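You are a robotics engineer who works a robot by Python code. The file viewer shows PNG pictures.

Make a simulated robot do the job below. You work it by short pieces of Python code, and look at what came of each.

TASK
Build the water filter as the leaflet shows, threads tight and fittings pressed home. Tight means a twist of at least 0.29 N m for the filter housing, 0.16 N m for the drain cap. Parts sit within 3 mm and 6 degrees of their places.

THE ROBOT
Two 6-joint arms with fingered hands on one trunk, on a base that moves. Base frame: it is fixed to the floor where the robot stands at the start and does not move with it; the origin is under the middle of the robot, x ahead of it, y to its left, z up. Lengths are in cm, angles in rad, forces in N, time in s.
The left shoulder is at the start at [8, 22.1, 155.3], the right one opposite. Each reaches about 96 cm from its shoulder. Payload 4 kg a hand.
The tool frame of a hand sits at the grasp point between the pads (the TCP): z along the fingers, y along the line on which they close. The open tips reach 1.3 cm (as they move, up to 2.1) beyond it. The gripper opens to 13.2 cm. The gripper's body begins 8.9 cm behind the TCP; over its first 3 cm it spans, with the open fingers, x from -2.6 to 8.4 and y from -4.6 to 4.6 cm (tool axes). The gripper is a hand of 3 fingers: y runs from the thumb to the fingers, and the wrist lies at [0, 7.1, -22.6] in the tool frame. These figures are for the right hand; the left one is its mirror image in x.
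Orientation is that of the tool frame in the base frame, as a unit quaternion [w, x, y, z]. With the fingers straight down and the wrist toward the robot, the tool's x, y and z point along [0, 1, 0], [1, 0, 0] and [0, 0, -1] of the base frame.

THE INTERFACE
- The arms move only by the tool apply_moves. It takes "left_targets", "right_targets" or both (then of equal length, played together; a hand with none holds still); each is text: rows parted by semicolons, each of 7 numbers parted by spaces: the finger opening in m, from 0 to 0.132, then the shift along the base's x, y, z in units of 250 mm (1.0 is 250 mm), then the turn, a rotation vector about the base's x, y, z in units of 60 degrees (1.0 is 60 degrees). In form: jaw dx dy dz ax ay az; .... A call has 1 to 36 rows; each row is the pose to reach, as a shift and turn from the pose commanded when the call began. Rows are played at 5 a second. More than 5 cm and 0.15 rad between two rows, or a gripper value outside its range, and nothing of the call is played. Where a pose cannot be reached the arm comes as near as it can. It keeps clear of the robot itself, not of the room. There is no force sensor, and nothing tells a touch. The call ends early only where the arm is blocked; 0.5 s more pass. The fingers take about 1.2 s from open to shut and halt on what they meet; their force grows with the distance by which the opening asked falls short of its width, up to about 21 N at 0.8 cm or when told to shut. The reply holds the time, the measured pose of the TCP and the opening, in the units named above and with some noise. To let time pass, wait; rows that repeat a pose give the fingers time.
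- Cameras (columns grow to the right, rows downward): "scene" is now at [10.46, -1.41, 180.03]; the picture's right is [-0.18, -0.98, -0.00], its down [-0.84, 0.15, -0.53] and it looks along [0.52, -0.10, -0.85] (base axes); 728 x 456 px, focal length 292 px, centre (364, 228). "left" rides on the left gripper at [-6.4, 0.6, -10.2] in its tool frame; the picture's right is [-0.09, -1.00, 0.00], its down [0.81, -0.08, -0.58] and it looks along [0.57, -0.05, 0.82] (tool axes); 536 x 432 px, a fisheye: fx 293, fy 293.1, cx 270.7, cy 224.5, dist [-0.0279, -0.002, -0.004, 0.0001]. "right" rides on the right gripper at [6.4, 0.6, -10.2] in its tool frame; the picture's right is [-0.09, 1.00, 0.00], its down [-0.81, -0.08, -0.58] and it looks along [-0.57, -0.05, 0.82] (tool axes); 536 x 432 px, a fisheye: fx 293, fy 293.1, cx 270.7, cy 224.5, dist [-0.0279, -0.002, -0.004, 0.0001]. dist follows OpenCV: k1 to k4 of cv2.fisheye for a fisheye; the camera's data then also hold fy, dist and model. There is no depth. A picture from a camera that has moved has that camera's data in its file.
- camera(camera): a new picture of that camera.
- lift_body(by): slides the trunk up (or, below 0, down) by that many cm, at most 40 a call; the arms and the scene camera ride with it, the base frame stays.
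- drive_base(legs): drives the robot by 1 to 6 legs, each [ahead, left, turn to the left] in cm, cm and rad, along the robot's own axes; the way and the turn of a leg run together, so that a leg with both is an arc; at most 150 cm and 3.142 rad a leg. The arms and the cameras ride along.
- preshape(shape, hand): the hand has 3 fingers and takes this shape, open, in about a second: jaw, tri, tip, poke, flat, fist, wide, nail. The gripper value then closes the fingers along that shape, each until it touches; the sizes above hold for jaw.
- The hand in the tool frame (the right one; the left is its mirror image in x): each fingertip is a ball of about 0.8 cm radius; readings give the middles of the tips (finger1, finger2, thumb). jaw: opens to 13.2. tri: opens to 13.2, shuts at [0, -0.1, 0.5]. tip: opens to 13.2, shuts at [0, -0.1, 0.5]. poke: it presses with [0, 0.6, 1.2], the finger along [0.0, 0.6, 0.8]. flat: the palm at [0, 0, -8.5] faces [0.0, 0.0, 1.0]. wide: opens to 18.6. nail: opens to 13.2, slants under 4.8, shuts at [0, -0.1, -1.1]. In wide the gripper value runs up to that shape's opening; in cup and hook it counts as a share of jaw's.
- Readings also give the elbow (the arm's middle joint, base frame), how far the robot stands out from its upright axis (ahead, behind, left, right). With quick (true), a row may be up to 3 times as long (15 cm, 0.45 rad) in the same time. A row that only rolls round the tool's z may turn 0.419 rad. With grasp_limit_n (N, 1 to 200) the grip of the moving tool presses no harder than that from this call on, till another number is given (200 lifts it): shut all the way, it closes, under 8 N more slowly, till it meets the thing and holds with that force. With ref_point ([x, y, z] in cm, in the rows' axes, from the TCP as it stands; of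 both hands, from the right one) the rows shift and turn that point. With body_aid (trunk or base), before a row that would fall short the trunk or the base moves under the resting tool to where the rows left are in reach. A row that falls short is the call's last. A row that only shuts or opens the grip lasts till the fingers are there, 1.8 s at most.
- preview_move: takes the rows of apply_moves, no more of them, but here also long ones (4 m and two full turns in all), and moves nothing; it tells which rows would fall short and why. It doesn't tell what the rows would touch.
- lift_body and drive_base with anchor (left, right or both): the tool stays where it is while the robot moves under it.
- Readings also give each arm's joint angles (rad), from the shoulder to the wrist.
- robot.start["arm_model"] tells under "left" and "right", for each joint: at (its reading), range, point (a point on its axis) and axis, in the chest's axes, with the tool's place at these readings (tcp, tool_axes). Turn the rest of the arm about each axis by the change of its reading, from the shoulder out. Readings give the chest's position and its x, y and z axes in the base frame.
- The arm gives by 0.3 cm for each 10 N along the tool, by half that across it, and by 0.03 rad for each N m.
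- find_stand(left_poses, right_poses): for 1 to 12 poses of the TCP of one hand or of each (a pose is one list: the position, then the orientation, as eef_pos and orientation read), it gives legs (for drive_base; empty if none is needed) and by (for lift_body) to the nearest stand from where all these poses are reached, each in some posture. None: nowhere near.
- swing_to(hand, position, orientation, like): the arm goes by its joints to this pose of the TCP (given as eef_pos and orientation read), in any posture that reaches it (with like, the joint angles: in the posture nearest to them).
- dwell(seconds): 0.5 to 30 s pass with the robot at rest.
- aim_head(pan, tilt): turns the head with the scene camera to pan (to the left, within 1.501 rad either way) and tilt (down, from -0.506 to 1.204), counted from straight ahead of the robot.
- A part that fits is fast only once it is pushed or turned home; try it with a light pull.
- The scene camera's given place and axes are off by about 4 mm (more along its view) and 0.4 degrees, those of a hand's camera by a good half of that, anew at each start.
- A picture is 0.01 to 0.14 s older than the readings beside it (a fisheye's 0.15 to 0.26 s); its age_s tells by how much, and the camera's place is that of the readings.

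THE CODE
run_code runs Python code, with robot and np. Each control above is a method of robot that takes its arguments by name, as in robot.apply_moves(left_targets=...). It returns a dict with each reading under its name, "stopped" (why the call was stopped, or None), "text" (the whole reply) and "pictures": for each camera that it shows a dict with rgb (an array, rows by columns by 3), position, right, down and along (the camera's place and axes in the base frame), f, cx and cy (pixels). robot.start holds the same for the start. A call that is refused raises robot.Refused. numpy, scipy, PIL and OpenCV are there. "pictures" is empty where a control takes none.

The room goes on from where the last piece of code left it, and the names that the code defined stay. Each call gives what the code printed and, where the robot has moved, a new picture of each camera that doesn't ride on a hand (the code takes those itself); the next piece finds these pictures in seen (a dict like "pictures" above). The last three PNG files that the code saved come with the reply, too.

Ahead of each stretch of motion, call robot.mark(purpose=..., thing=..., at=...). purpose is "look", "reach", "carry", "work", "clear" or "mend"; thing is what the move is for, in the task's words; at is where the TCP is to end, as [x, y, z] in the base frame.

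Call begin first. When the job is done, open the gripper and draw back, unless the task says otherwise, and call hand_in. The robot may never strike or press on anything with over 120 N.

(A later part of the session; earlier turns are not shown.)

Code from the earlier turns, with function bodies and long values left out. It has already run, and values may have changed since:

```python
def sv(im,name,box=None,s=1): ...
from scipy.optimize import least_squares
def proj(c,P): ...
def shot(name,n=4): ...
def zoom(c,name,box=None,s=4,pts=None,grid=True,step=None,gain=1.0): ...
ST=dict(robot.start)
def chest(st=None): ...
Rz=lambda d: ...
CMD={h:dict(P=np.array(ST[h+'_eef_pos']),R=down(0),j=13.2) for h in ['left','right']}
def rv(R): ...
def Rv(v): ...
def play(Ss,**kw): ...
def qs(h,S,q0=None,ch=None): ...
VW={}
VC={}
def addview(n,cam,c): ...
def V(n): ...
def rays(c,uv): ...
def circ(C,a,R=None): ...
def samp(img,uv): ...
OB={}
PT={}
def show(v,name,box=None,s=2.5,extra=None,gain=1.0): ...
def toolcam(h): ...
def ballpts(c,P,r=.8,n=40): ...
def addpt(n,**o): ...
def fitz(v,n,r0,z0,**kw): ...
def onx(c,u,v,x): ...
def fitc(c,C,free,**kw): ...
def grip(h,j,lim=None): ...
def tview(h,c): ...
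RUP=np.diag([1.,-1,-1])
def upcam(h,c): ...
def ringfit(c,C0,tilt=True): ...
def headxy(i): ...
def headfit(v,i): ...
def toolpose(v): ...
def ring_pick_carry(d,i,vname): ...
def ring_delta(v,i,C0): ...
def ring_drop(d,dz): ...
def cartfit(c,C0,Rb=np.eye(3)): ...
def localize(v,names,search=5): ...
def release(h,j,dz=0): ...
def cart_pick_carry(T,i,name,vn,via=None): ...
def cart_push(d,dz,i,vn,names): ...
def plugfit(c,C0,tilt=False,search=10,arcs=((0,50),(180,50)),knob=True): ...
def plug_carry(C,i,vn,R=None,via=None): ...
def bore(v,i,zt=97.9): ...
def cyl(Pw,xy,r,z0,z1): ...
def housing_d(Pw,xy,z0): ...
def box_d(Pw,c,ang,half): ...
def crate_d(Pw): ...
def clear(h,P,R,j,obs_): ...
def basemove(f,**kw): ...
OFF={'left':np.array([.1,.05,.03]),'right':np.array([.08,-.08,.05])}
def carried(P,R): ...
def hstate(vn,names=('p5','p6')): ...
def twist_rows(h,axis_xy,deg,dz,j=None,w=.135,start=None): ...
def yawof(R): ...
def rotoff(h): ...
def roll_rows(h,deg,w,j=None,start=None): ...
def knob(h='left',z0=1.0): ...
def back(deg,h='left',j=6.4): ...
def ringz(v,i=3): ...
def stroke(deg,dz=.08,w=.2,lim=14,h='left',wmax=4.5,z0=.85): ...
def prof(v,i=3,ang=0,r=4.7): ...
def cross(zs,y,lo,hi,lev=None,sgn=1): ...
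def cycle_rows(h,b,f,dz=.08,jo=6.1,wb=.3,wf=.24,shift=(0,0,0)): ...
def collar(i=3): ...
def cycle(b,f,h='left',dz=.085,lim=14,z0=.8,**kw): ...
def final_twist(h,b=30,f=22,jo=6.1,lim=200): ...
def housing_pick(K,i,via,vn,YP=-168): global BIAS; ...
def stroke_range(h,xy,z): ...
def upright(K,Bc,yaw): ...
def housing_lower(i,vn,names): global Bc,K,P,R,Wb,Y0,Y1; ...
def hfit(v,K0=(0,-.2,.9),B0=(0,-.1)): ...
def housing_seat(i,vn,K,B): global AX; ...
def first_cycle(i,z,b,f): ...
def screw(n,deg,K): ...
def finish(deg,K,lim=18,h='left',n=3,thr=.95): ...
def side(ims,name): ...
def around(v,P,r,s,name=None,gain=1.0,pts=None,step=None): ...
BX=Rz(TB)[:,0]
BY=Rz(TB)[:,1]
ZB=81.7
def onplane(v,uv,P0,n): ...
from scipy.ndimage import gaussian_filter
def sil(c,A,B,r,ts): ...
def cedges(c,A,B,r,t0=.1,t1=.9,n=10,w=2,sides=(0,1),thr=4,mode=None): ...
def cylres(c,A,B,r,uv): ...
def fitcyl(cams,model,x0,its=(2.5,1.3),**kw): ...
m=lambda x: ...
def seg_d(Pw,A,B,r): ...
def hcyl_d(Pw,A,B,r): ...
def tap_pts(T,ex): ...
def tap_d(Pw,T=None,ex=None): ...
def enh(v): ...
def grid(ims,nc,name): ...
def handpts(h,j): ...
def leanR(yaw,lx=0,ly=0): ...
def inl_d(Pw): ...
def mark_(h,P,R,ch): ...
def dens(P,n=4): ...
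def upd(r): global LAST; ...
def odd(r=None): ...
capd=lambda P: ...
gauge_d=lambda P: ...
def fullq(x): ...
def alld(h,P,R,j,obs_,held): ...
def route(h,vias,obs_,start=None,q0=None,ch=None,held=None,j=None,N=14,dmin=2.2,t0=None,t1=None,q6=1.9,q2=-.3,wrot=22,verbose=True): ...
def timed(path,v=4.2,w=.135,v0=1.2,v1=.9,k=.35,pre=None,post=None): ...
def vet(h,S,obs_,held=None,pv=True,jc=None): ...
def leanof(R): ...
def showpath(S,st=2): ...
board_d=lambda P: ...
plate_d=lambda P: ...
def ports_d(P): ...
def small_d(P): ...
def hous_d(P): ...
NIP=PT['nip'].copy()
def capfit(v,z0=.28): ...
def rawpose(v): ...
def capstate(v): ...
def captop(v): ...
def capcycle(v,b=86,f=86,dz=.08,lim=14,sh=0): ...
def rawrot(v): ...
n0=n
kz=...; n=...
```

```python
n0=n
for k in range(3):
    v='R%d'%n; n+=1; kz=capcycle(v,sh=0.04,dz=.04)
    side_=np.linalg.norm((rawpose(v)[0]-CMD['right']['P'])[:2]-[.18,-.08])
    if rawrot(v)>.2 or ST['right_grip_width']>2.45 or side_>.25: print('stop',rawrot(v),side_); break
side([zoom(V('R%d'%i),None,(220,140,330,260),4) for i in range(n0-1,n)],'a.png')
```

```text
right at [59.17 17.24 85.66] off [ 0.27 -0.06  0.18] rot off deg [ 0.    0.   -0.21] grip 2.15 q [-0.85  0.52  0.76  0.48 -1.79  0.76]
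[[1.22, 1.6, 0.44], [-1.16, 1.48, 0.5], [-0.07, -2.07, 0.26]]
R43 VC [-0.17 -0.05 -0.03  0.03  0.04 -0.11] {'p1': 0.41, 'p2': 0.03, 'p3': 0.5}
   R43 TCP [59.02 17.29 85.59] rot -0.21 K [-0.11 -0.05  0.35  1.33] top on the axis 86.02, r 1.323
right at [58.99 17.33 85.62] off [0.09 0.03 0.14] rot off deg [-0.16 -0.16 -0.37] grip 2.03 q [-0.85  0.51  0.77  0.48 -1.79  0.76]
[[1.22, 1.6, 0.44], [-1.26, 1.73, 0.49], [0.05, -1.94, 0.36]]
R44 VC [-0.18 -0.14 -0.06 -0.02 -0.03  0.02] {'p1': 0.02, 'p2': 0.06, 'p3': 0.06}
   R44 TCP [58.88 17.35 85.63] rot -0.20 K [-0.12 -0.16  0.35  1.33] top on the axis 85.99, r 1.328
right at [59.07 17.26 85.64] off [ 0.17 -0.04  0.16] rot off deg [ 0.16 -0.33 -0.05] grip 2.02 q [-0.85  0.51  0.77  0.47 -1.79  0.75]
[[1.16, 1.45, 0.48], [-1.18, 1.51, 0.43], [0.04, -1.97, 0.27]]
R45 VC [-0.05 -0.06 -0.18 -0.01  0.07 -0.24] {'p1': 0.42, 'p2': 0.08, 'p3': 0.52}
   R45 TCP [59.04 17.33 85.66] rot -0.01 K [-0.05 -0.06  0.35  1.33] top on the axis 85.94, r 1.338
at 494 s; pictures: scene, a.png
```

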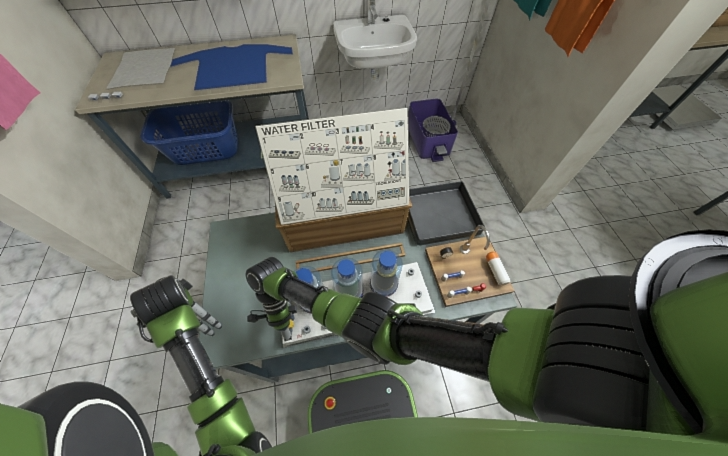

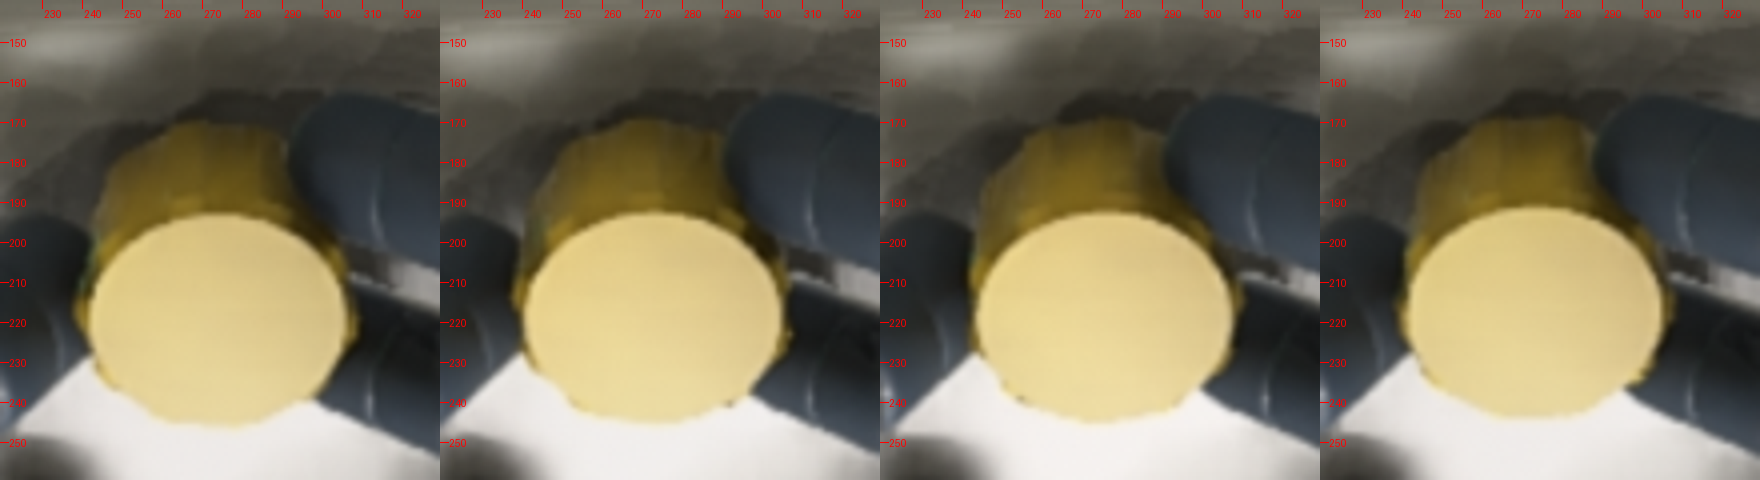

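```python
def capsteps(n,lim=16):
    vs=[]
    for i,S in enumerate([lambda:cycle_rows('right',86,28,.04,jo=3.7,shift=(0,0,.04)),lambda:roll_rows('right',-29,.2),lambda:roll_rows('right',-29,.2)]):
        play({'right':S()},grasp_limit_n=lim); v=addview('R%d_%d'%(n,i),'right',shot('right',5)); vs.append(v)
        s=(rawpose(v)[0]-CMD['right']['P']); print('  rot %.2f'%rawrot(v),s,ST['right_fingertips'])
        if rawrot(v)>.42 or ST['right_grip_width']>2.45: break
    side([zoom(V(v),None,(220,140,330,260),5,gain=1.3) for v in vs],'a.png')
capsteps(n); n+=1
```

```text
right at [59.03 17.25 85.6 ] off [ 0.13 -0.05  0.12] rot off deg [-0.15  0.29 -0.07] grip 2.11 q [-0.97  0.64  0.54 -0.08 -1.87 -0.12]
  rot -0.21 [ 0.09 -0.07  0.11] [[1.22, 1.61, 0.49], [-1.17, 1.61, 0.48], [-0.01, -1.88, 0.34]]
right at [59.03 17.33 85.67] off [0.13 0.03 0.19] rot off deg [-0.16 -0.04 -0.03] grip 2.06 q [-0.91  0.61  0.59  0.21 -1.87  0.32]
  rot -0.16 [ 0.2  -0.15  0.15] [[1.25, 1.5, 0.5], [-1.18, 1.5, 0.47], [-0.01, -1.88, 0.34]]
right at [59.01 17.34 85.67] off [0.11 0.04 0.19] rot off deg [ 0.24 -0.09 -0.05] grip 2.05 q [-0.85  0.51  0.77  0.48 -1.79  0.75]
  rot -0.05 [ 0.09 -0.08 -0.02] [[1.22, 1.62, 0.48], [-1.18, 1.5, 0.47], [-0.01, -1.88, 0.34]]
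at 502 s; pictures: scene, a.png
```

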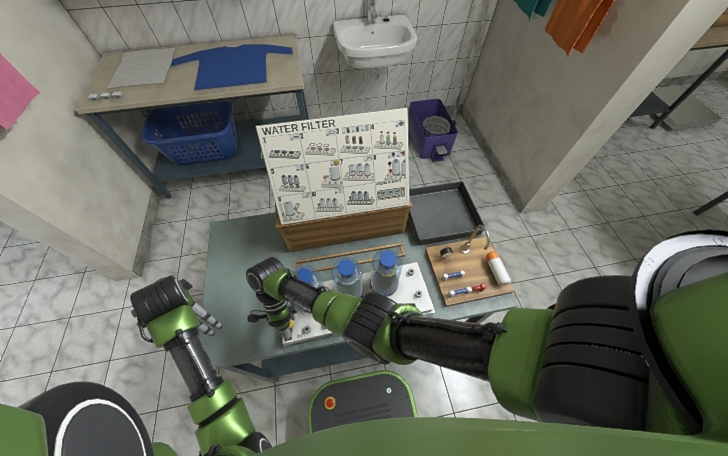

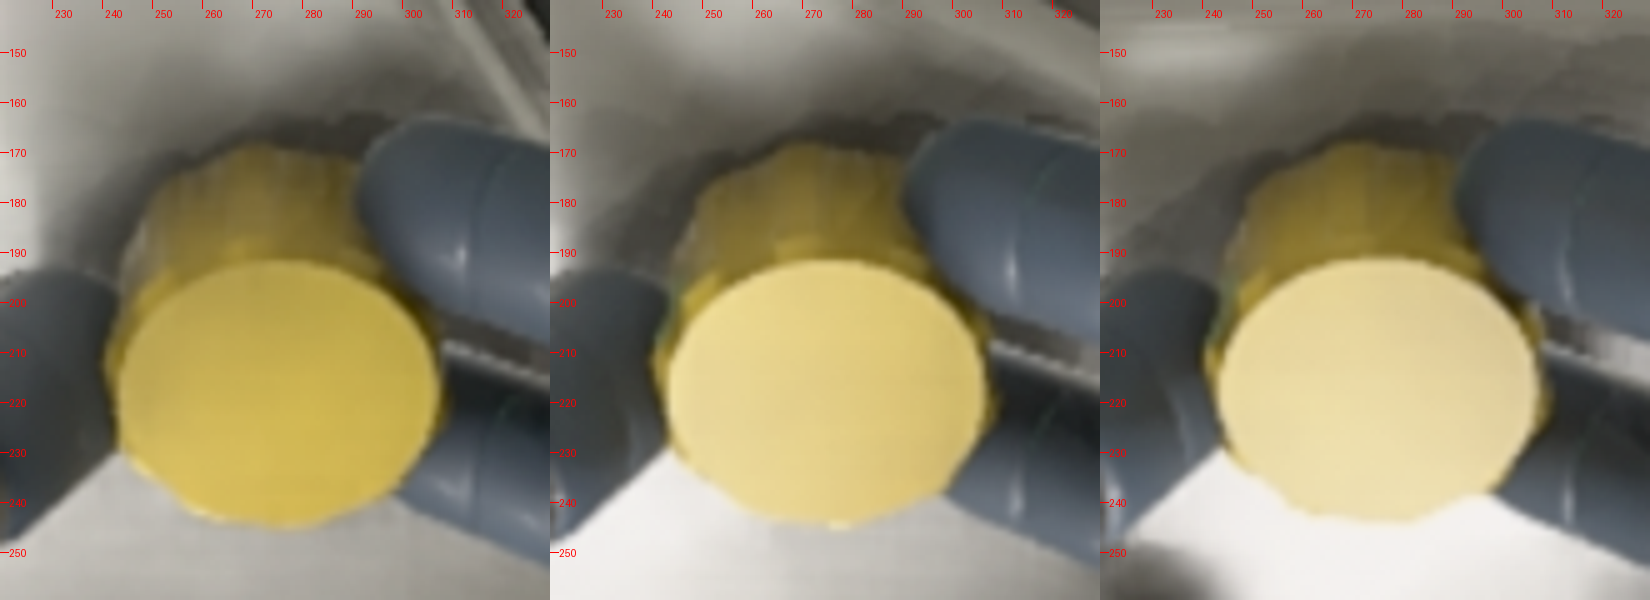

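```python
captop('R46_2'); capsteps(n); n+=1
```

```text
R46_2 VC [-0.08  0.   -0.16 -0.02  0.07 -0.49] {'p1': 0.43, 'p2': 0.06, 'p3': 0.5}
   R46_2 TCP [58.94 17.31 85.6 ] rot -0.05 K [-0.05 -0.15  0.35  1.33] top on the axis 85.91, r 1.330
right at [59.17 17.38 85.72] off [0.27 0.08 0.24] rot off deg [ 0.25  0.04 -0.18] grip 2.1 q [-0.97  0.63  0.56 -0.08 -1.88 -0.12]
  rot -0.10 [ 0.13 -0.04  0.23] [[1.25, 1.53, 0.48], [-1.18, 1.5, 0.47], [0.08, -2.01, 0.27]]
right at [59.16 17.38 85.72] off [0.26 0.08 0.24] rot off deg [-0.06 -0.1  -0.29] grip 2.03 q [-0.91  0.61  0.6   0.21 -1.87  0.32]
  rot -0.28 [ 0.15 -0.08  0.1 ] [[1.25, 1.53, 0.48], [-1.18, 1.5, 0.47], [0.08, -2.01, 0.27]]
right at [59.16 17.38 85.73] off [0.26 0.08 0.25] rot off deg [ 0.32 -0.33  0.28] grip 2.02 q [-0.85  0.51  0.78  0.47 -1.79  0.75]
  rot 0.23 [0.18 0.07 0.24] [[1.25, 1.53, 0.48], [-1.18, 1.5, 0.47], [0.08, -2.01, 0.27]]
at 510 s; pictures: scene, a.png
```

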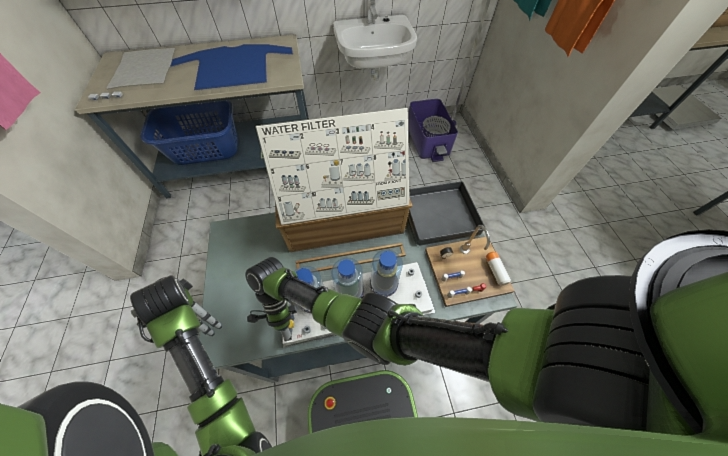

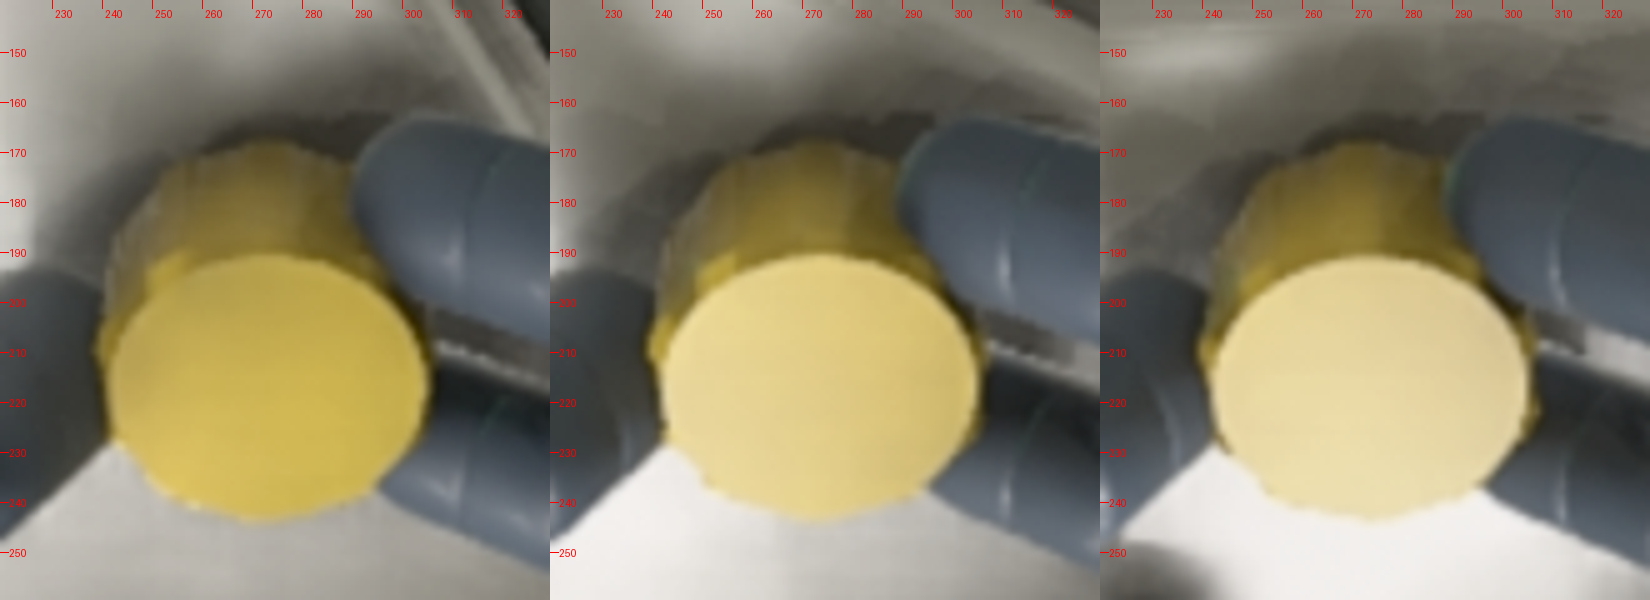

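```python
S=roll_rows('right',-8,.07); vet('right',S,[hous_d,ports_d],pv=False,jc=2.1)
play({'right':S},grasp_limit_n=18); addview('R48','right',shot('right',6)); print('rot %.2f'%rawrot('R48'),rawpose('R48')[0]-CMD['right']['P'],ST['right_fingertips'])
side([zoom(V(v),None,(220,140,330,260),5,gain=1.3) for v in ['R47_1','R47_2','R48']],'a.png')
```

```text
3 rows; q2 min 0.49 q4 min 0.76 |q6| max 1.78 q7 0.77..0.86 err 0.000 clear [0.75 2.89]
right at [59.15 17.36 85.74] off [0.25 0.06 0.26] rot off deg [ 0.15 -0.18  0.57] grip 2.02 q [-0.84  0.48  0.82  0.53 -1.76  0.87]
rot 0.53 [ 0.27 -0.04  0.2 ] [[1.25, 1.53, 0.48], [-1.18, 1.5, 0.47], [0.08, -2.01, 0.27]]
at 511 s; pictures: scene, a.png
```

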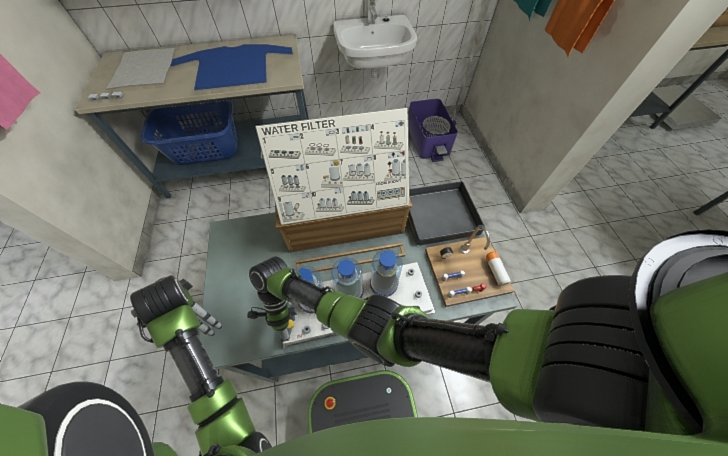

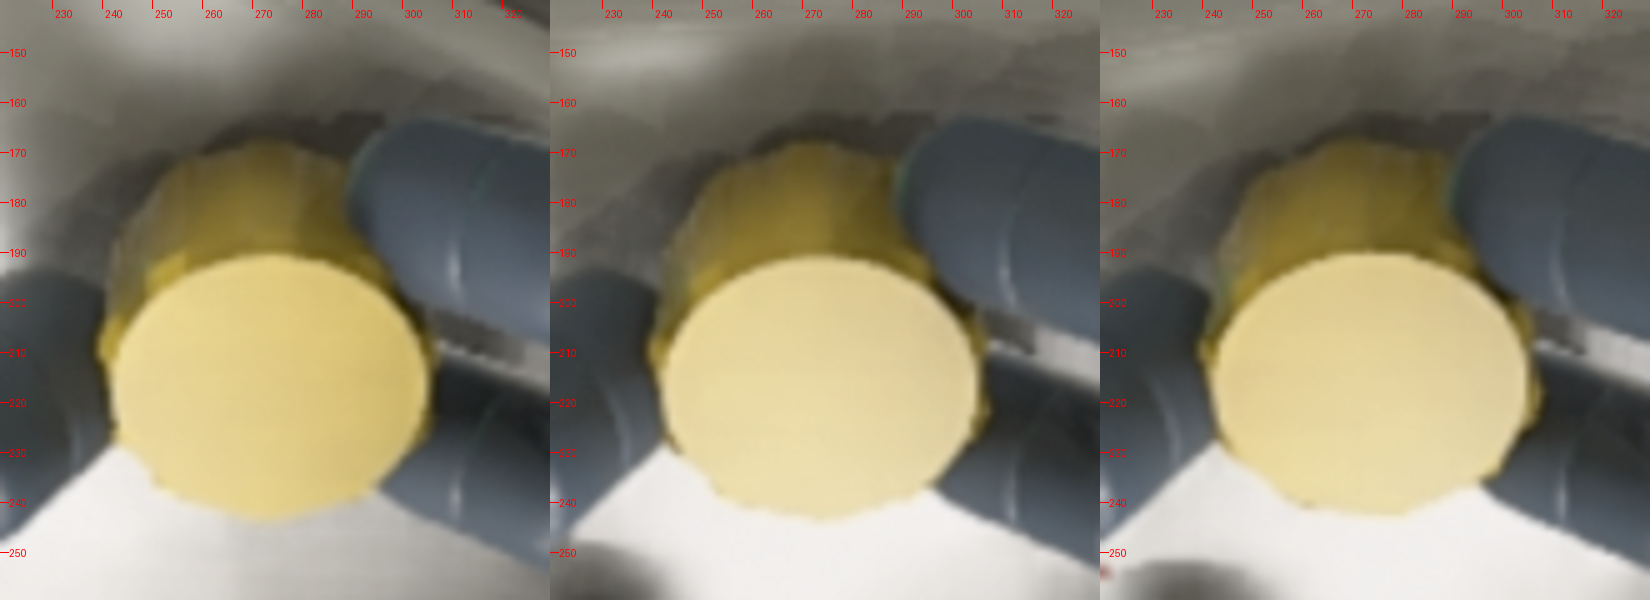

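```python
JF={}
for nm,(a,b) in {'A':('jAr','jAl'),'B':('jBr','jBl')}.items():
    A0,B0=PT[a],PT[b]
    m=lambda x:(np.r_[A0[0]+x[0],A0[1],x[2]],np.r_[B0[0]+x[1],B0[1],x[2]],x[3])
    x,E,rs=fitcyl([(V(v),{}) for v in['R27','R28','R13','L36','L37']],m,[0,0,84.0,.6],its=(3,1.5,1.2),t0=.28,t1=.72,n=6,mode=(-1,0,1.)); print(nm,x,rs); JF[nm]=m(x)
    for e_ in(a,b):
        C=PT[e_]; m2=lambda x:(np.r_[C[:2]+x[:2],82.2],np.r_[C[:2]+x[:2],84.2],x[2])
        x2,E2,rs=fitcyl([(V(v),{}) for v in['R27','R28','R13']],m2,[0,0,.95],its=(2,1.2),n=5); print('  elbow',e_,C,x2,rs)
a=np.linspace(0,6.28,16)
def jpts(nm,c): 
    A,B,r=JF[nm]; return np.vstack([proj(c,s) for s in sil(c,A,B,r,np.linspace(.2,.8,5))]+[proj(c,circ(np.r_[p[:2],z,.95],a)) for p in(A,B) for z in(ZB,84.6)])
side([around('R13',[56.3,-39,83.5],(55,55),7,pts=np.vstack([jpts(k,V('R13')) for k in'AB'])),around('L36',[56.3,-39,83.5],(42,42),9,pts=np.vstack([jpts(k,V('L36')) for k in'AB']))],'a.png')
zoom(V('R1'),'b.png',(100,20,480,330),3.5)
```

```text
A [ 0.01 -0.03 84.    0.61] [0.08, 0.06, 0.05, 0.15, 0.34]
  elbow jAr [ 58.94 -42.25  84.73] [-0.29  0.02  0.87] [0.21, 0.16, 0.14]
  elbow jAl [ 59.54 -36.27  84.66] [-0.25  0.    0.84] [0.22, 0.31, 0.09]
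B [-0.02 -0.05 84.02  0.61] [0.04, 0.03, 0.05, 0.12, 0.18]
  elbow jBr [ 52.98 -41.62  84.82] [-0.42 -0.14  0.83] [0.16, 0.19, 0.14]
  elbow jBl [ 53.57 -35.66  84.69] [-0.54 -0.33  0.72] [0.08, 0.48, 0.25]
at 511 s; pictures: a.png, b.png
```

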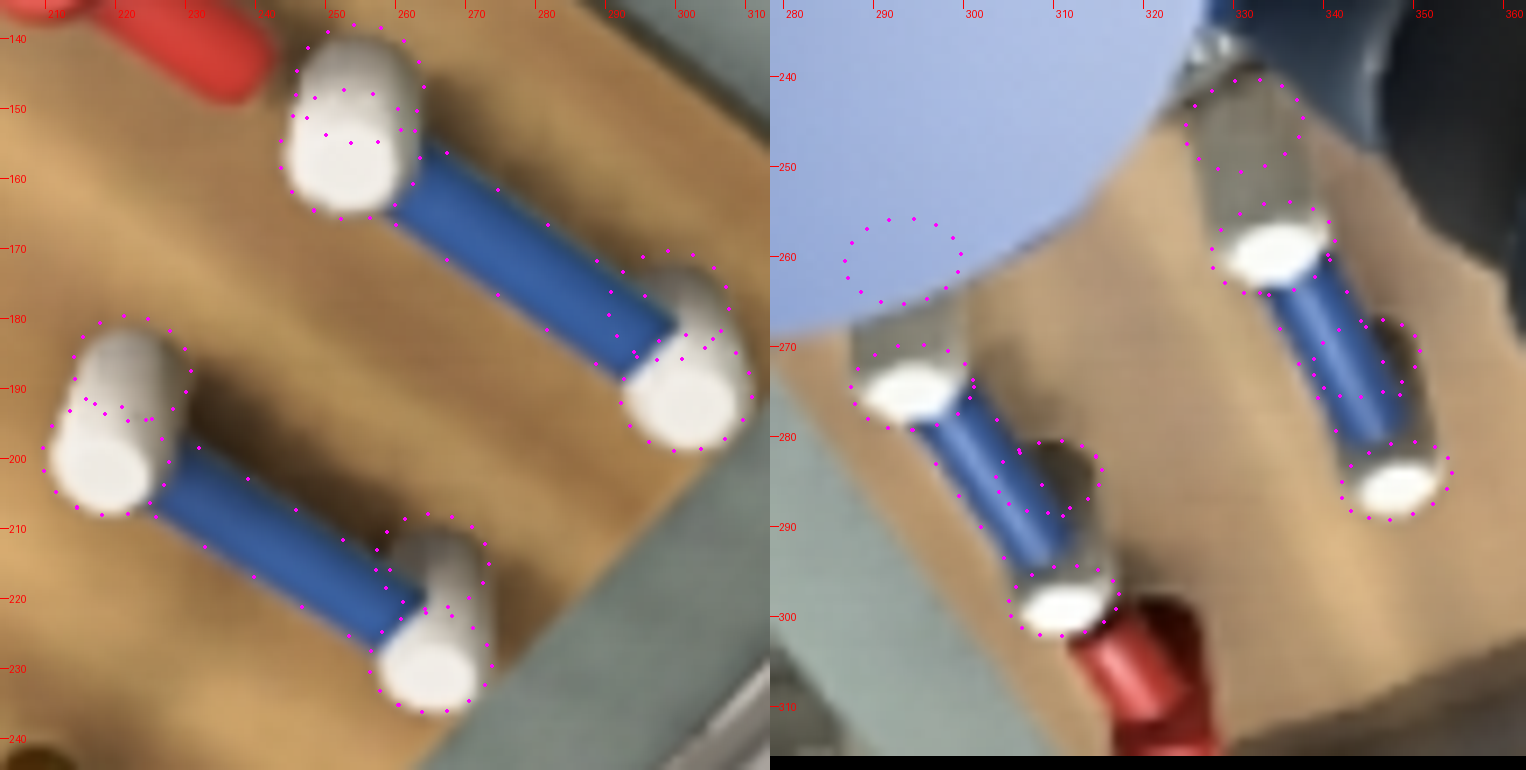

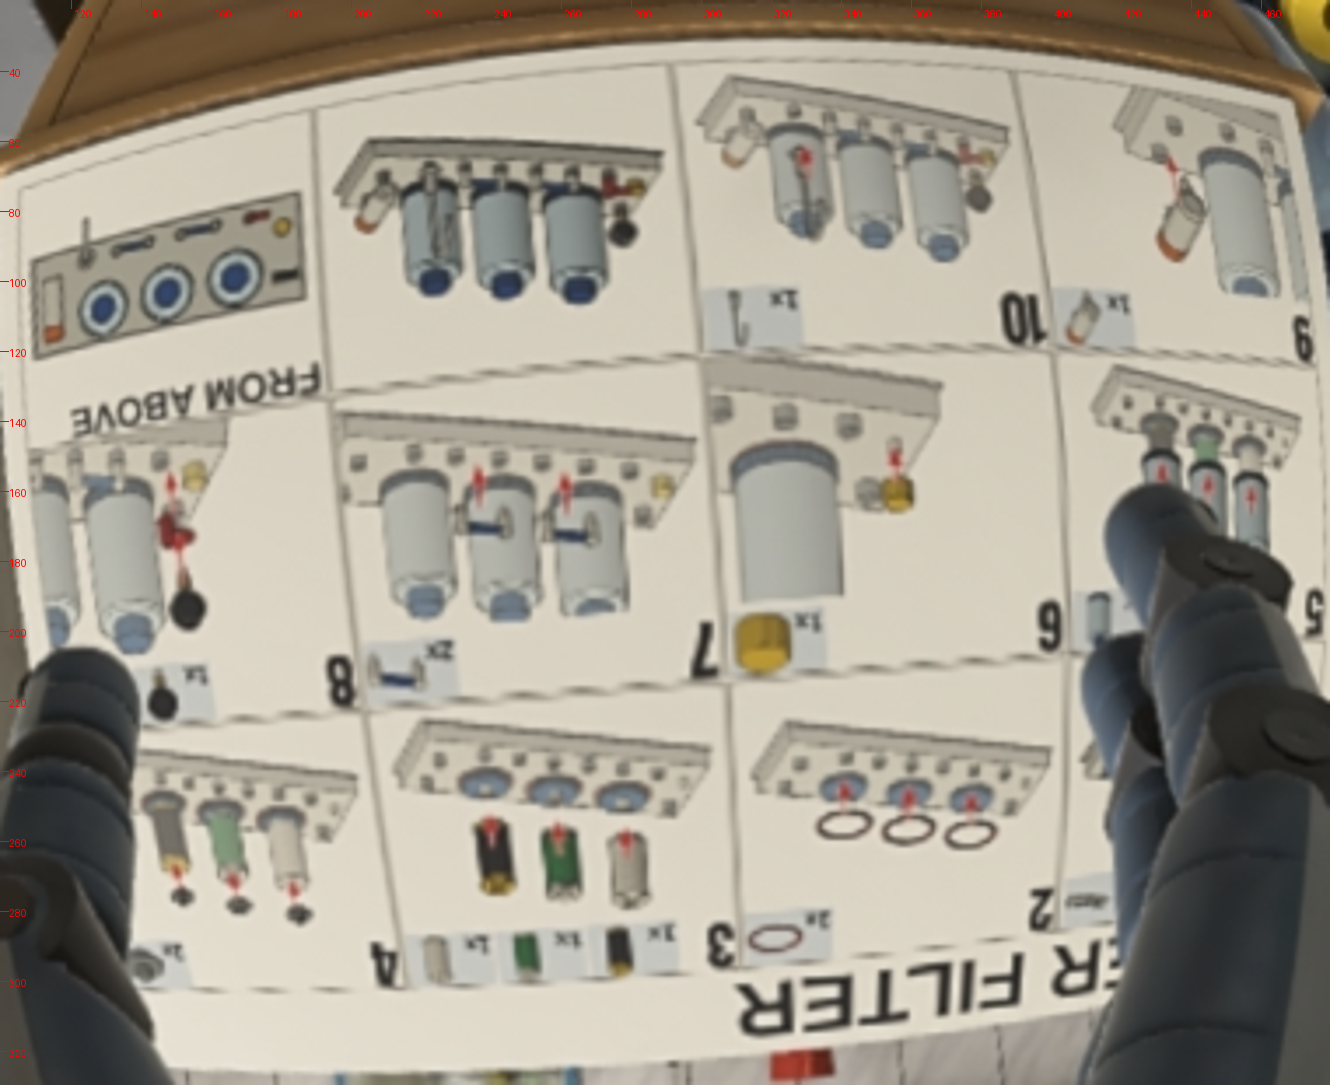

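```python
robot.mark(purpose='clear',thing='drain cap',at=[58.9,17.3,88])
grip('right',3.4); addview('R49','right',shot('right',6)); print('rot after release %.2f'%rawrot('R49'))
def lr(hd_,yaw,lx=0,ly=0): return Rz(hd_)@leanR(yaw,lx,ly)
ncap_d=lambda P:cyl(P,NIP,1.45,83.9,85.95)
def jd(A,B,zb): return lambda P:np.minimum.reduce([seg_d(P,A,B,.61),cyl(P,A,.92,zb,A[2]+.75),cyl(P,B,.92,zb,B[2]+.75)])
jA_d=jd(*JF['A'][:2],ZB); jB_d=jd(*JF['B'][:2],ZB)
val_d=lambda P:np.minimum(cyl(P,PT['val'],1.05,ZB,85.2),seg_d(P,PT['val']-[0,0,1.1],PT['val']+3.0*BY-[0,0,1.1],.7))
gauge_d=lambda P:hcyl_d(P,np.array([67.1,-39.6,86.3])-1.1*BX,np.array([67.1,-39.6,86.3])+1.1*BX,2.3)
RJ=lr(-5.5,0,-25); GP=np.array([0,-.05,.55]); CB=(JF['B'][0]+JF['B'][1])/2
OFF['right']=np.array([.1,-.1,.1])
Pj=CB-RJ@GP-OFF['right']; Pj0=Pj+RJ@[0,0,-2.2]
OBS=[hous_d,tap_d,inl_d,jA_d,jB_d,val_d,gauge_d,ports_d,plate_d,board_d,ncap_d]
c=CMD['right']; st=dict(P=c['P']+[0,0,2.0],R=c['R'],j=3.4)
path=route('right',[([54,12,92],lr(-5,0,-18)),([51,-10,92],lr(-5,0,-30)),([50,-32,91],lr(-5,0,-30)),(Pj0,RJ)],OBS,start=st,j=(3.4,3.2),t0=[-1.5,0,1.5],t1=RJ@[0,0,-2.5],dmin=3.2,q6=1.92)
S=timed(path,v0=1.3,pre=(c['P'],1.2),post=(Pj,1.0),v1=1.2); showpath(S,3); ok=vet('right',S,OBS)
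```

```text
right at [59.17 17.36 85.74] off [0.27 0.06 0.26] rot off deg [ 0.16 -0.01 -0.08] grip 3.52 q [-0.84  0.48  0.83  0.54 -1.75  0.88]
tips [[1.2, 2.44, 0.49], [-1.19, 2.54, 0.49], [0.05, -2.55, 0.46]]
rot after release -0.32
   [58.9  17.3  86.06] yaw -10 lean [-0. -0.] j 3.4
   [56.31 16.33 88.77] yaw -12 lean [-5.  5.] j 3.4
   [51.73  7.23 89.89] yaw -18 lean [-13.  16.] j 3.3
   [50.41 -4.81 89.6 ] yaw -22 lean [-16.  23.] j 3.3
   [ 51.34 -16.87  89.43] yaw -24 lean [-16.  26.] j 3.3
   [ 52.91 -28.83  89.39] yaw -20 lean [-17.  21.] j 3.2
   [ 51.91 -37.24  87.65] yaw -9 lean [-23.   7.] j 3.2
   [ 52.74 -38.5   84.88] yaw -5 lean [-25.   2.] j 3.2
23 rows; q2 min -0.31 q4 min 0.83 |q6| max 1.92 q7 -0.61..1.32 err 0.000 clear [ 1.05  8.65 11.38  2.5   0.93  3.01  9.27  2.75  0.74  0.34  0.28]
every row is in reach
at 513 s; pictures: scene
```

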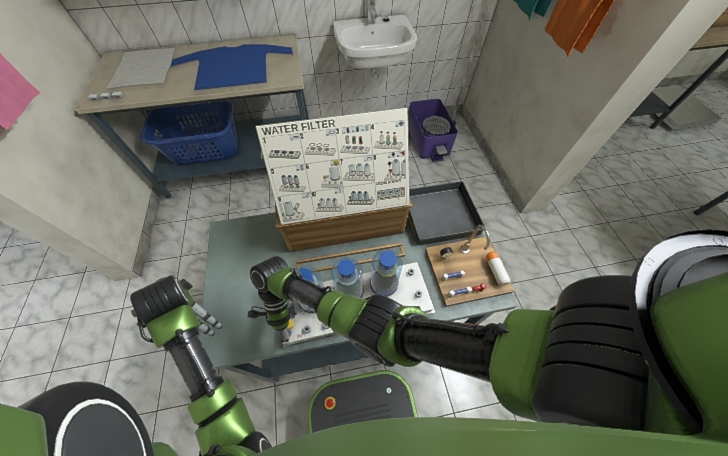

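```python
cp,cR=chest(); ch=(cp+[0,0,4.5],cR); st=dict(P=c['P']+[0,0,4.5],R=c['R'],j=3.4)
path=route('right',[([54,12,92],lr(-5,0,-18)),([51,-10,92],lr(-5,0,-25)),([50,-32,91],lr(-5,0,-25)),(Pj0,RJ)],OBS,start=st,ch=ch,j=(3.4,3.2),t1=RJ@[0,0,-2.5],dmin=3.2,q6=1.92,q2=-.36)
S=timed(path,v0=2,post=(Pj,1.0),v1=1.2); showpath(S,3); q=qs('right',S,ch=ch); print(q.min(0),q.max(0))
```

```text
[57.86 17.01 90.1 ] yaw -9 lean [-1.  1.] j 3.4
   [51.43  9.05 90.6 ] yaw -5 lean [-9.  4.] j 3.4
   [50.16 -3.3  90.54] yaw -4 lean [-13.   4.] j 3.3
   [ 50.14 -15.74  90.32] yaw -4 lean [-16.   4.] j 3.3
   [ 50.57 -28.15  89.64] yaw -5 lean [-20.   4.] j 3.2
   [ 51.52 -37.04  87.57] yaw -5 lean [-24.   3.] j 3.2
   [ 52.74 -38.5   84.89] yaw -6 lean [-25.   2.] j 3.2
[-0.92 -0.36  0.89 -0.16 -1.92 -0.59  0.  ] [ 0.58  0.44  1.84  0.52 -1.56  0.97  0.  ]
at 513 s; pictures: none, as the robot has not moved
```

```python
basemove(robot.lift_body,by=4.5); print(odd())
addview('R50','right',shot('right',6))
robot.mark(purpose='reach',thing='jumper',at=[float(x) for x in Pj])
path=route('right',[p[:2] for p in path[3::3]]+[(Pj0,RJ)],OBS,j=(3.4,3.2),t1=RJ@[0,0,-2.5],dmin=3.2,q6=1.92,q2=-.36)
S=timed(path,v0=2,post=(Pj,1.0),v1=1.2)
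if vet('right',S,OBS):
    play({'right':S}); print(odd()); addview('R51','right',shot('right',6)); sv(V('R51'),'a.png',s=2)
zoom(V('R50'),'b.png',(150,60,420,300),4)
```

```text
[20.87, 4.01, -0.11] [21.33, 3.97, 157.06] [-82.3, 1.7]
left at [ 65.2   37.36 104.92] off [0.1  0.05 0.03] rot off deg [-0.3   0.16 -0.07] grip 13.08 q [ 0.42 -0.22  2.14 -0.18 -1.24 -2.87]
right at [59.19 17.35 90.17] off [ 0.1 -0.1  0.1] rot off deg [ 0.16 -0.01 -0.08] grip 3.52 q [-0.84  0.48  0.82  0.54 -1.75  0.87]
[]
20 rows; q2 min -0.36 q4 min 0.87 |q6| max 1.92 q7 -0.59..0.97 err 0.000 clear [ 1.52  8.66 11.38  2.5   0.93  3.01  9.27  3.9   3.68  0.34  2.98]
every row is in reach
right at [ 52.96 -38.68  84.49] off [ 0.01 -0.16  0.05] rot off deg [ 0.1  -0.03 -0.21] grip 3.1 q [ 0.58 -0.16  1.5  -0.14 -1.56 -0.58]
[]
at 520 s; pictures: scene, a.png, b.png
```

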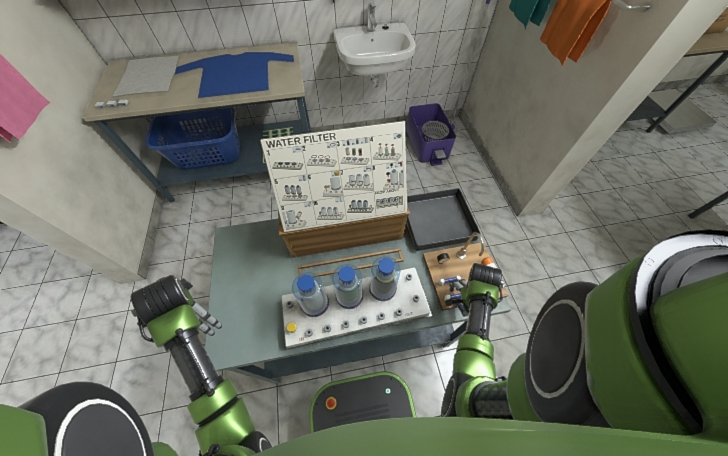

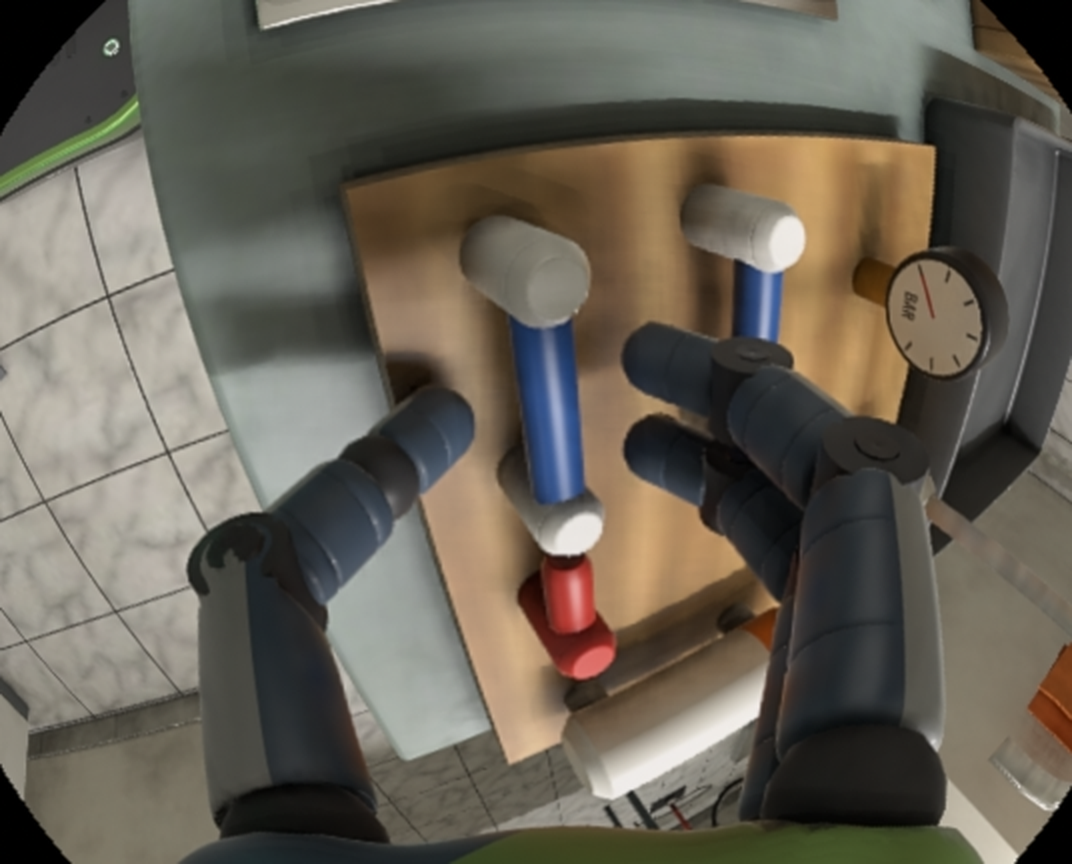

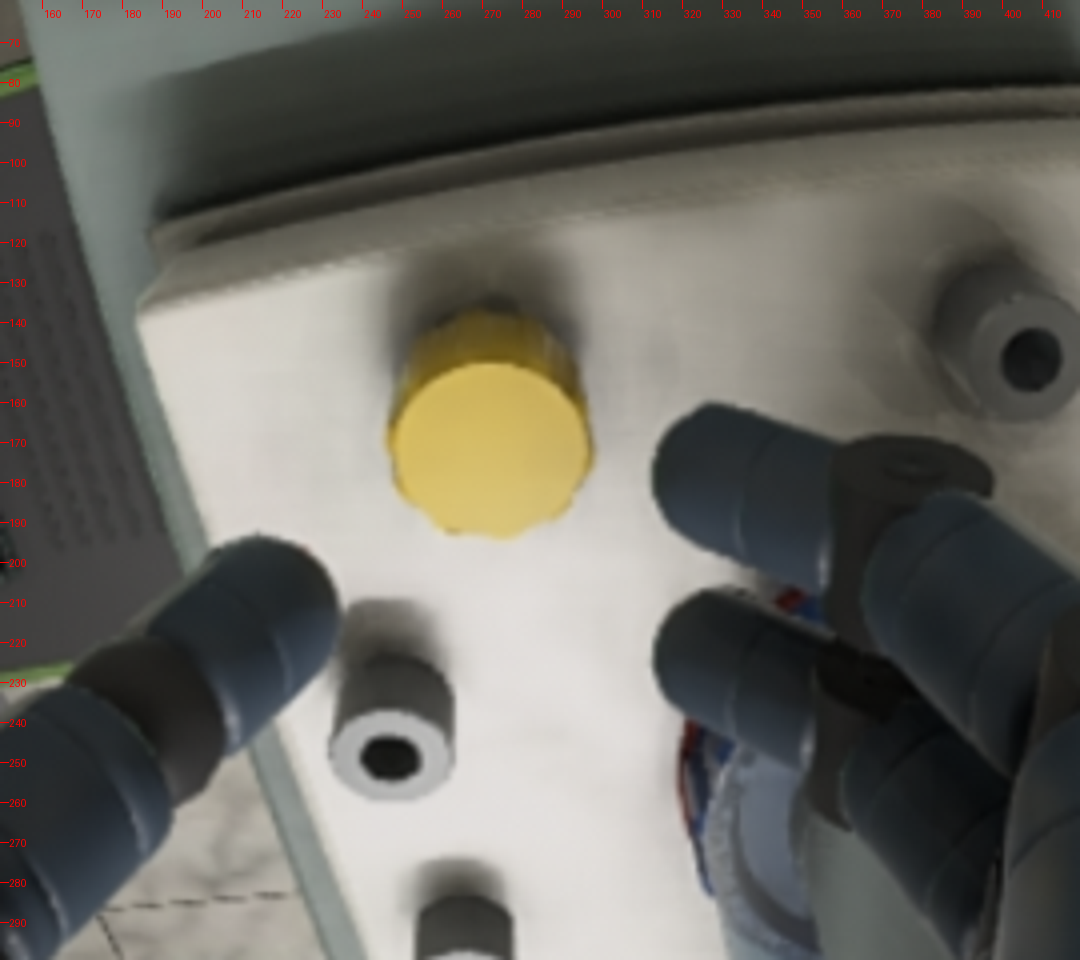

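```python
def prim_pts(c,prims,p,R,dt=0):
    out=[]
    for pr in prims:
        if pr[0]=='cyl':
            _,A,B,r,side_,n=pr[:6]; out.append(sil(c,p+R@np.array(A,float),p+R@np.array(B,float),r,np.linspace(0,1,n)+dt)[side_])
        elif pr[0]=='cir':
            _,C,r,(a0,a1),n=pr[:5]; M=pr[5] if len(pr)>5 else np.eye(3); a=np.radians(np.linspace(a0,a1,n,endpoint=a1-a0<360))+dt
            out.append(p+(np.array(C,float)+r*np.stack([np.cos(a),np.sin(a),0*a],1)@M.T)@R.T)
    return proj(c,np.vstack(out))
def fitm(cams,mk,p,R,d=(),ws=(3,2,1.3),sp=(.5,.5,.5),sr=(5,5,5),sd=.2,thr=3,fix=False):
    """model fit: mk(d) -> primitives (or list per camera); returns p,R,d,points,rms"""
    cams=cams if isinstance(cams,list) else [cams]; p0=np.array(p,float); R0=R; d0=np.array(d,float); x=np.zeros(6+len(d0)); imgs=[gaussian_filter(c['rgb'].astype(float),(.6,.6,0)) for c in cams]
    sg=np.r_[sp,np.radians(sr),np.full(len(d0),sd)]
    def st(x): return p0+R0@x[:3],R0@Rv(x[3:6]),d0+x[6:]
    def pp(k,x,dt=0):
        p,R,d=st(x); m=mk(d); return prim_pts(cams[k],m[k] if len(cams)>1 and isinstance(m[0],list) else m,p,R,dt)
    for w in ws:
        D=[]
        for k,img in enumerate(imgs):
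            P=pp(k,x); t=pp(k,x,.005)-P; nr=np.stack([t[:,1],-t[:,0]],1); nr/=np.linalg.norm(nr,axis=1)[:,None]
            ds=np.arange(-w,w+.01,.1); q=P[None]+ds[:,None,None]*nr[None]; g=np.linalg.norm(samp(img,q+.5*nr)-samp(img,q-.5*nr),axis=-1)
            kk=g.argmax(0); ww=np.maximum(g-g.max(0)*.75,0)*(np.abs(ds[:,None]-ds[kk])<1.3); off=(ww*ds[:,None]).sum(0)/np.maximum(ww.sum(0),1e-9); ok=(g.max(0)>thr)&(kk>0)&(kk<len(ds)-1)
            D.append((P+off[:,None]*nr,nr,ok))
        f=lambda y:np.r_[np.concatenate([(((q-pp(k,y))*nr).sum(1))[ok] for k,(q,nr,ok) in enumerate(D)])/.4*.5,y/sg*.7]
        s=least_squares(f,x,loss='cauchy',f_scale=.7); x=s.x
    r=s.fun[:-len(x)]*.8; p,R,d=st(x)
    return p,R,d,[q[ok] for q,nr,ok in D],'n %d/%d med %.2f'%(len(r),sum(len(o[2]) for o in D),np.median(np.abs(r))),[pp(k,x) for k in range(len(cams))]
def tv(v): return tview(VW[v][0],VW[v][1])
def jmodel(d):
    re,zt,rt,zb=d
    return [('cyl',[-1.7,0,0],[1.9,0,0],.61,0,12),('cyl',[-1.7,0,0],[1.9,0,0],.61,1,12),('cyl',[3,0,-1.9],[3,0,.3],re,0,9),('cyl',[3,0,-1.9],[3,0,.3],re,1,9),
      ('cir',[3,0,zt],rt,(0,360),20),('cir',[-3,0,zt],rt,(0,360),20),('cir',[3,0,zb],re,(-110,10),12),('cyl',[-3,0,-1.2],[-3,0,.3],re,JS,5)]
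RJO=Rz(-5.5+90)   # jumper frame on the board: X to the left, Z up
P,R=toolpose('R51'); p0=R.T@(CB-P); R0=R.T@RJO; JS=0
print(p0); c=tv('R51')
f=fitm(c,jmodel,p0,R0,[.9,.75,.66,-2.1],ws=(4,3,2,1.3)); print(f[0],np.degrees(rv(R0.T@f[1])),f[2],f[4])
side([zoom(c,None,(215,95,325,290),5,pts=f[3][0],gain=1.3),zoom(c,None,(215,95,325,290),5,pts=f[5][0],gain=1.3)],'a.png')
```

```text
[0.03 0.03 0.59]
Traceback (most recent call last):
  File "code160", line 28, in tv
    def tv(v): return tview(VW[v][0],VW[v][1])
                      ~~~~~^^^^^^^^^^^^^^^^^^^
  File "code27", line 3, in tview
    t=toolcam(h); t['rgb']=c['rgb']; return t
  File "code21", line 8, in toolcam
    c=vcam(h,np.zeros(3),np.eye(3)); return corr(c,MC[h])
  File "code6", line 90, in vcam
    c=dict(L0 if h=='left' else R0); M=R@CAM[h]['R']; c.update(position=np.array(P)+R@CAM[h]['p'],right=M[:,0],down=M[:,1],along=M[:,2]); return c
ValueError: dictionary update sequence element #0 has length 3; 2 is required
at 520 s; pictures: none, as the robot has not moved
```

```python
Rj0=R0; R0=VW['R0'][1]; pj0=p0
c=tv('R51')
f=fitm(c,jmodel,pj0,Rj0,[.9,.75,.66,-2.1],ws=(4,3,2,1.3)); print(f[0],np.degrees(rv(Rj0.T@f[1])),f[2],f[4])
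side([zoom(c,None,(215,95,325,290),5,pts=f[3][0],gain=1.3),zoom(c,None,(215,95,325,290),5,pts=f[5][0],gain=1.3)],'a.png')
```

```text
[0.24 0.17 0.42] [ 0.53 -0.53  0.09] [ 0.9   0.93  0.63 -2.03] n 81/99 med 0.15
at 520 s; pictures: a.png
```

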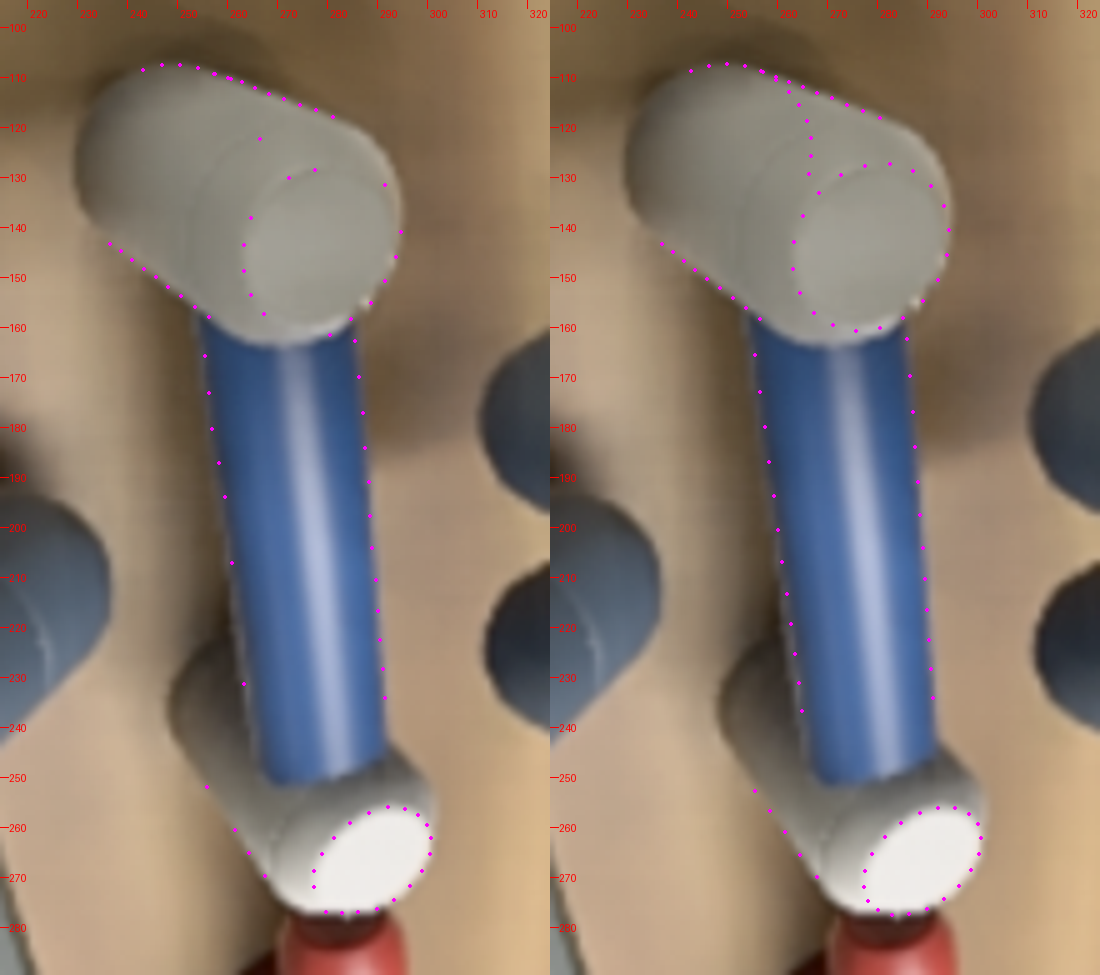

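```python
def jmodel(d):
    re,zt,rt,zb,ru=d
    return [('cyl',[-1.7,0,0],[1.9,0,0],ru,0,12),('cyl',[-1.7,0,0],[1.9,0,0],ru,1,12),('cyl',[3,0,-1.9],[3,0,.3],re,0,9),('cyl',[3,0,-1.9],[3,0,.3],re,1,9),
      ('cir',[3,0,zt],rt,(-20,160),10),('cir',[-3,0,zt],rt,(0,360),20),('cir',[3,0,zb],re,(20,140),12),('cyl',[-3,0,-1.2],[-3,0,.3],re,0,5),('cir',[-3,0,zb],re,(30,90),5)]
f=fitm(c,jmodel,f[0],f[1],[.9,.9,.62,-2.1,.6],ws=(4,3,2,1.3)); print(f[0],np.degrees(rv(Rj0.T@f[1])),f[2],f[4]); JD=f[2]; JB0=f[:2]
P,R=toolpose('R51'); print('world',P+R@f[0],CB,'true-cmd',P-CMD['right']['P'])
side([zoom(c,None,(215,95,325,290),5,pts=f[3][0],gain=1.3),zoom(c,None,(215,95,325,290),5,pts=f[5][0],gain=1.3)],'a.png')
```

```text
[0.21 0.14 0.55] [-0.06 -0.25 -0.01] [ 0.91  1.03  0.63 -2.04  0.65] n 85/94 med 0.15
world [ 53.34 -38.47  84.1 ] [ 53.23 -38.64  84.02] true-cmd [ 0.01 -0.12  0.1 ]
at 520 s; pictures: a.png
```

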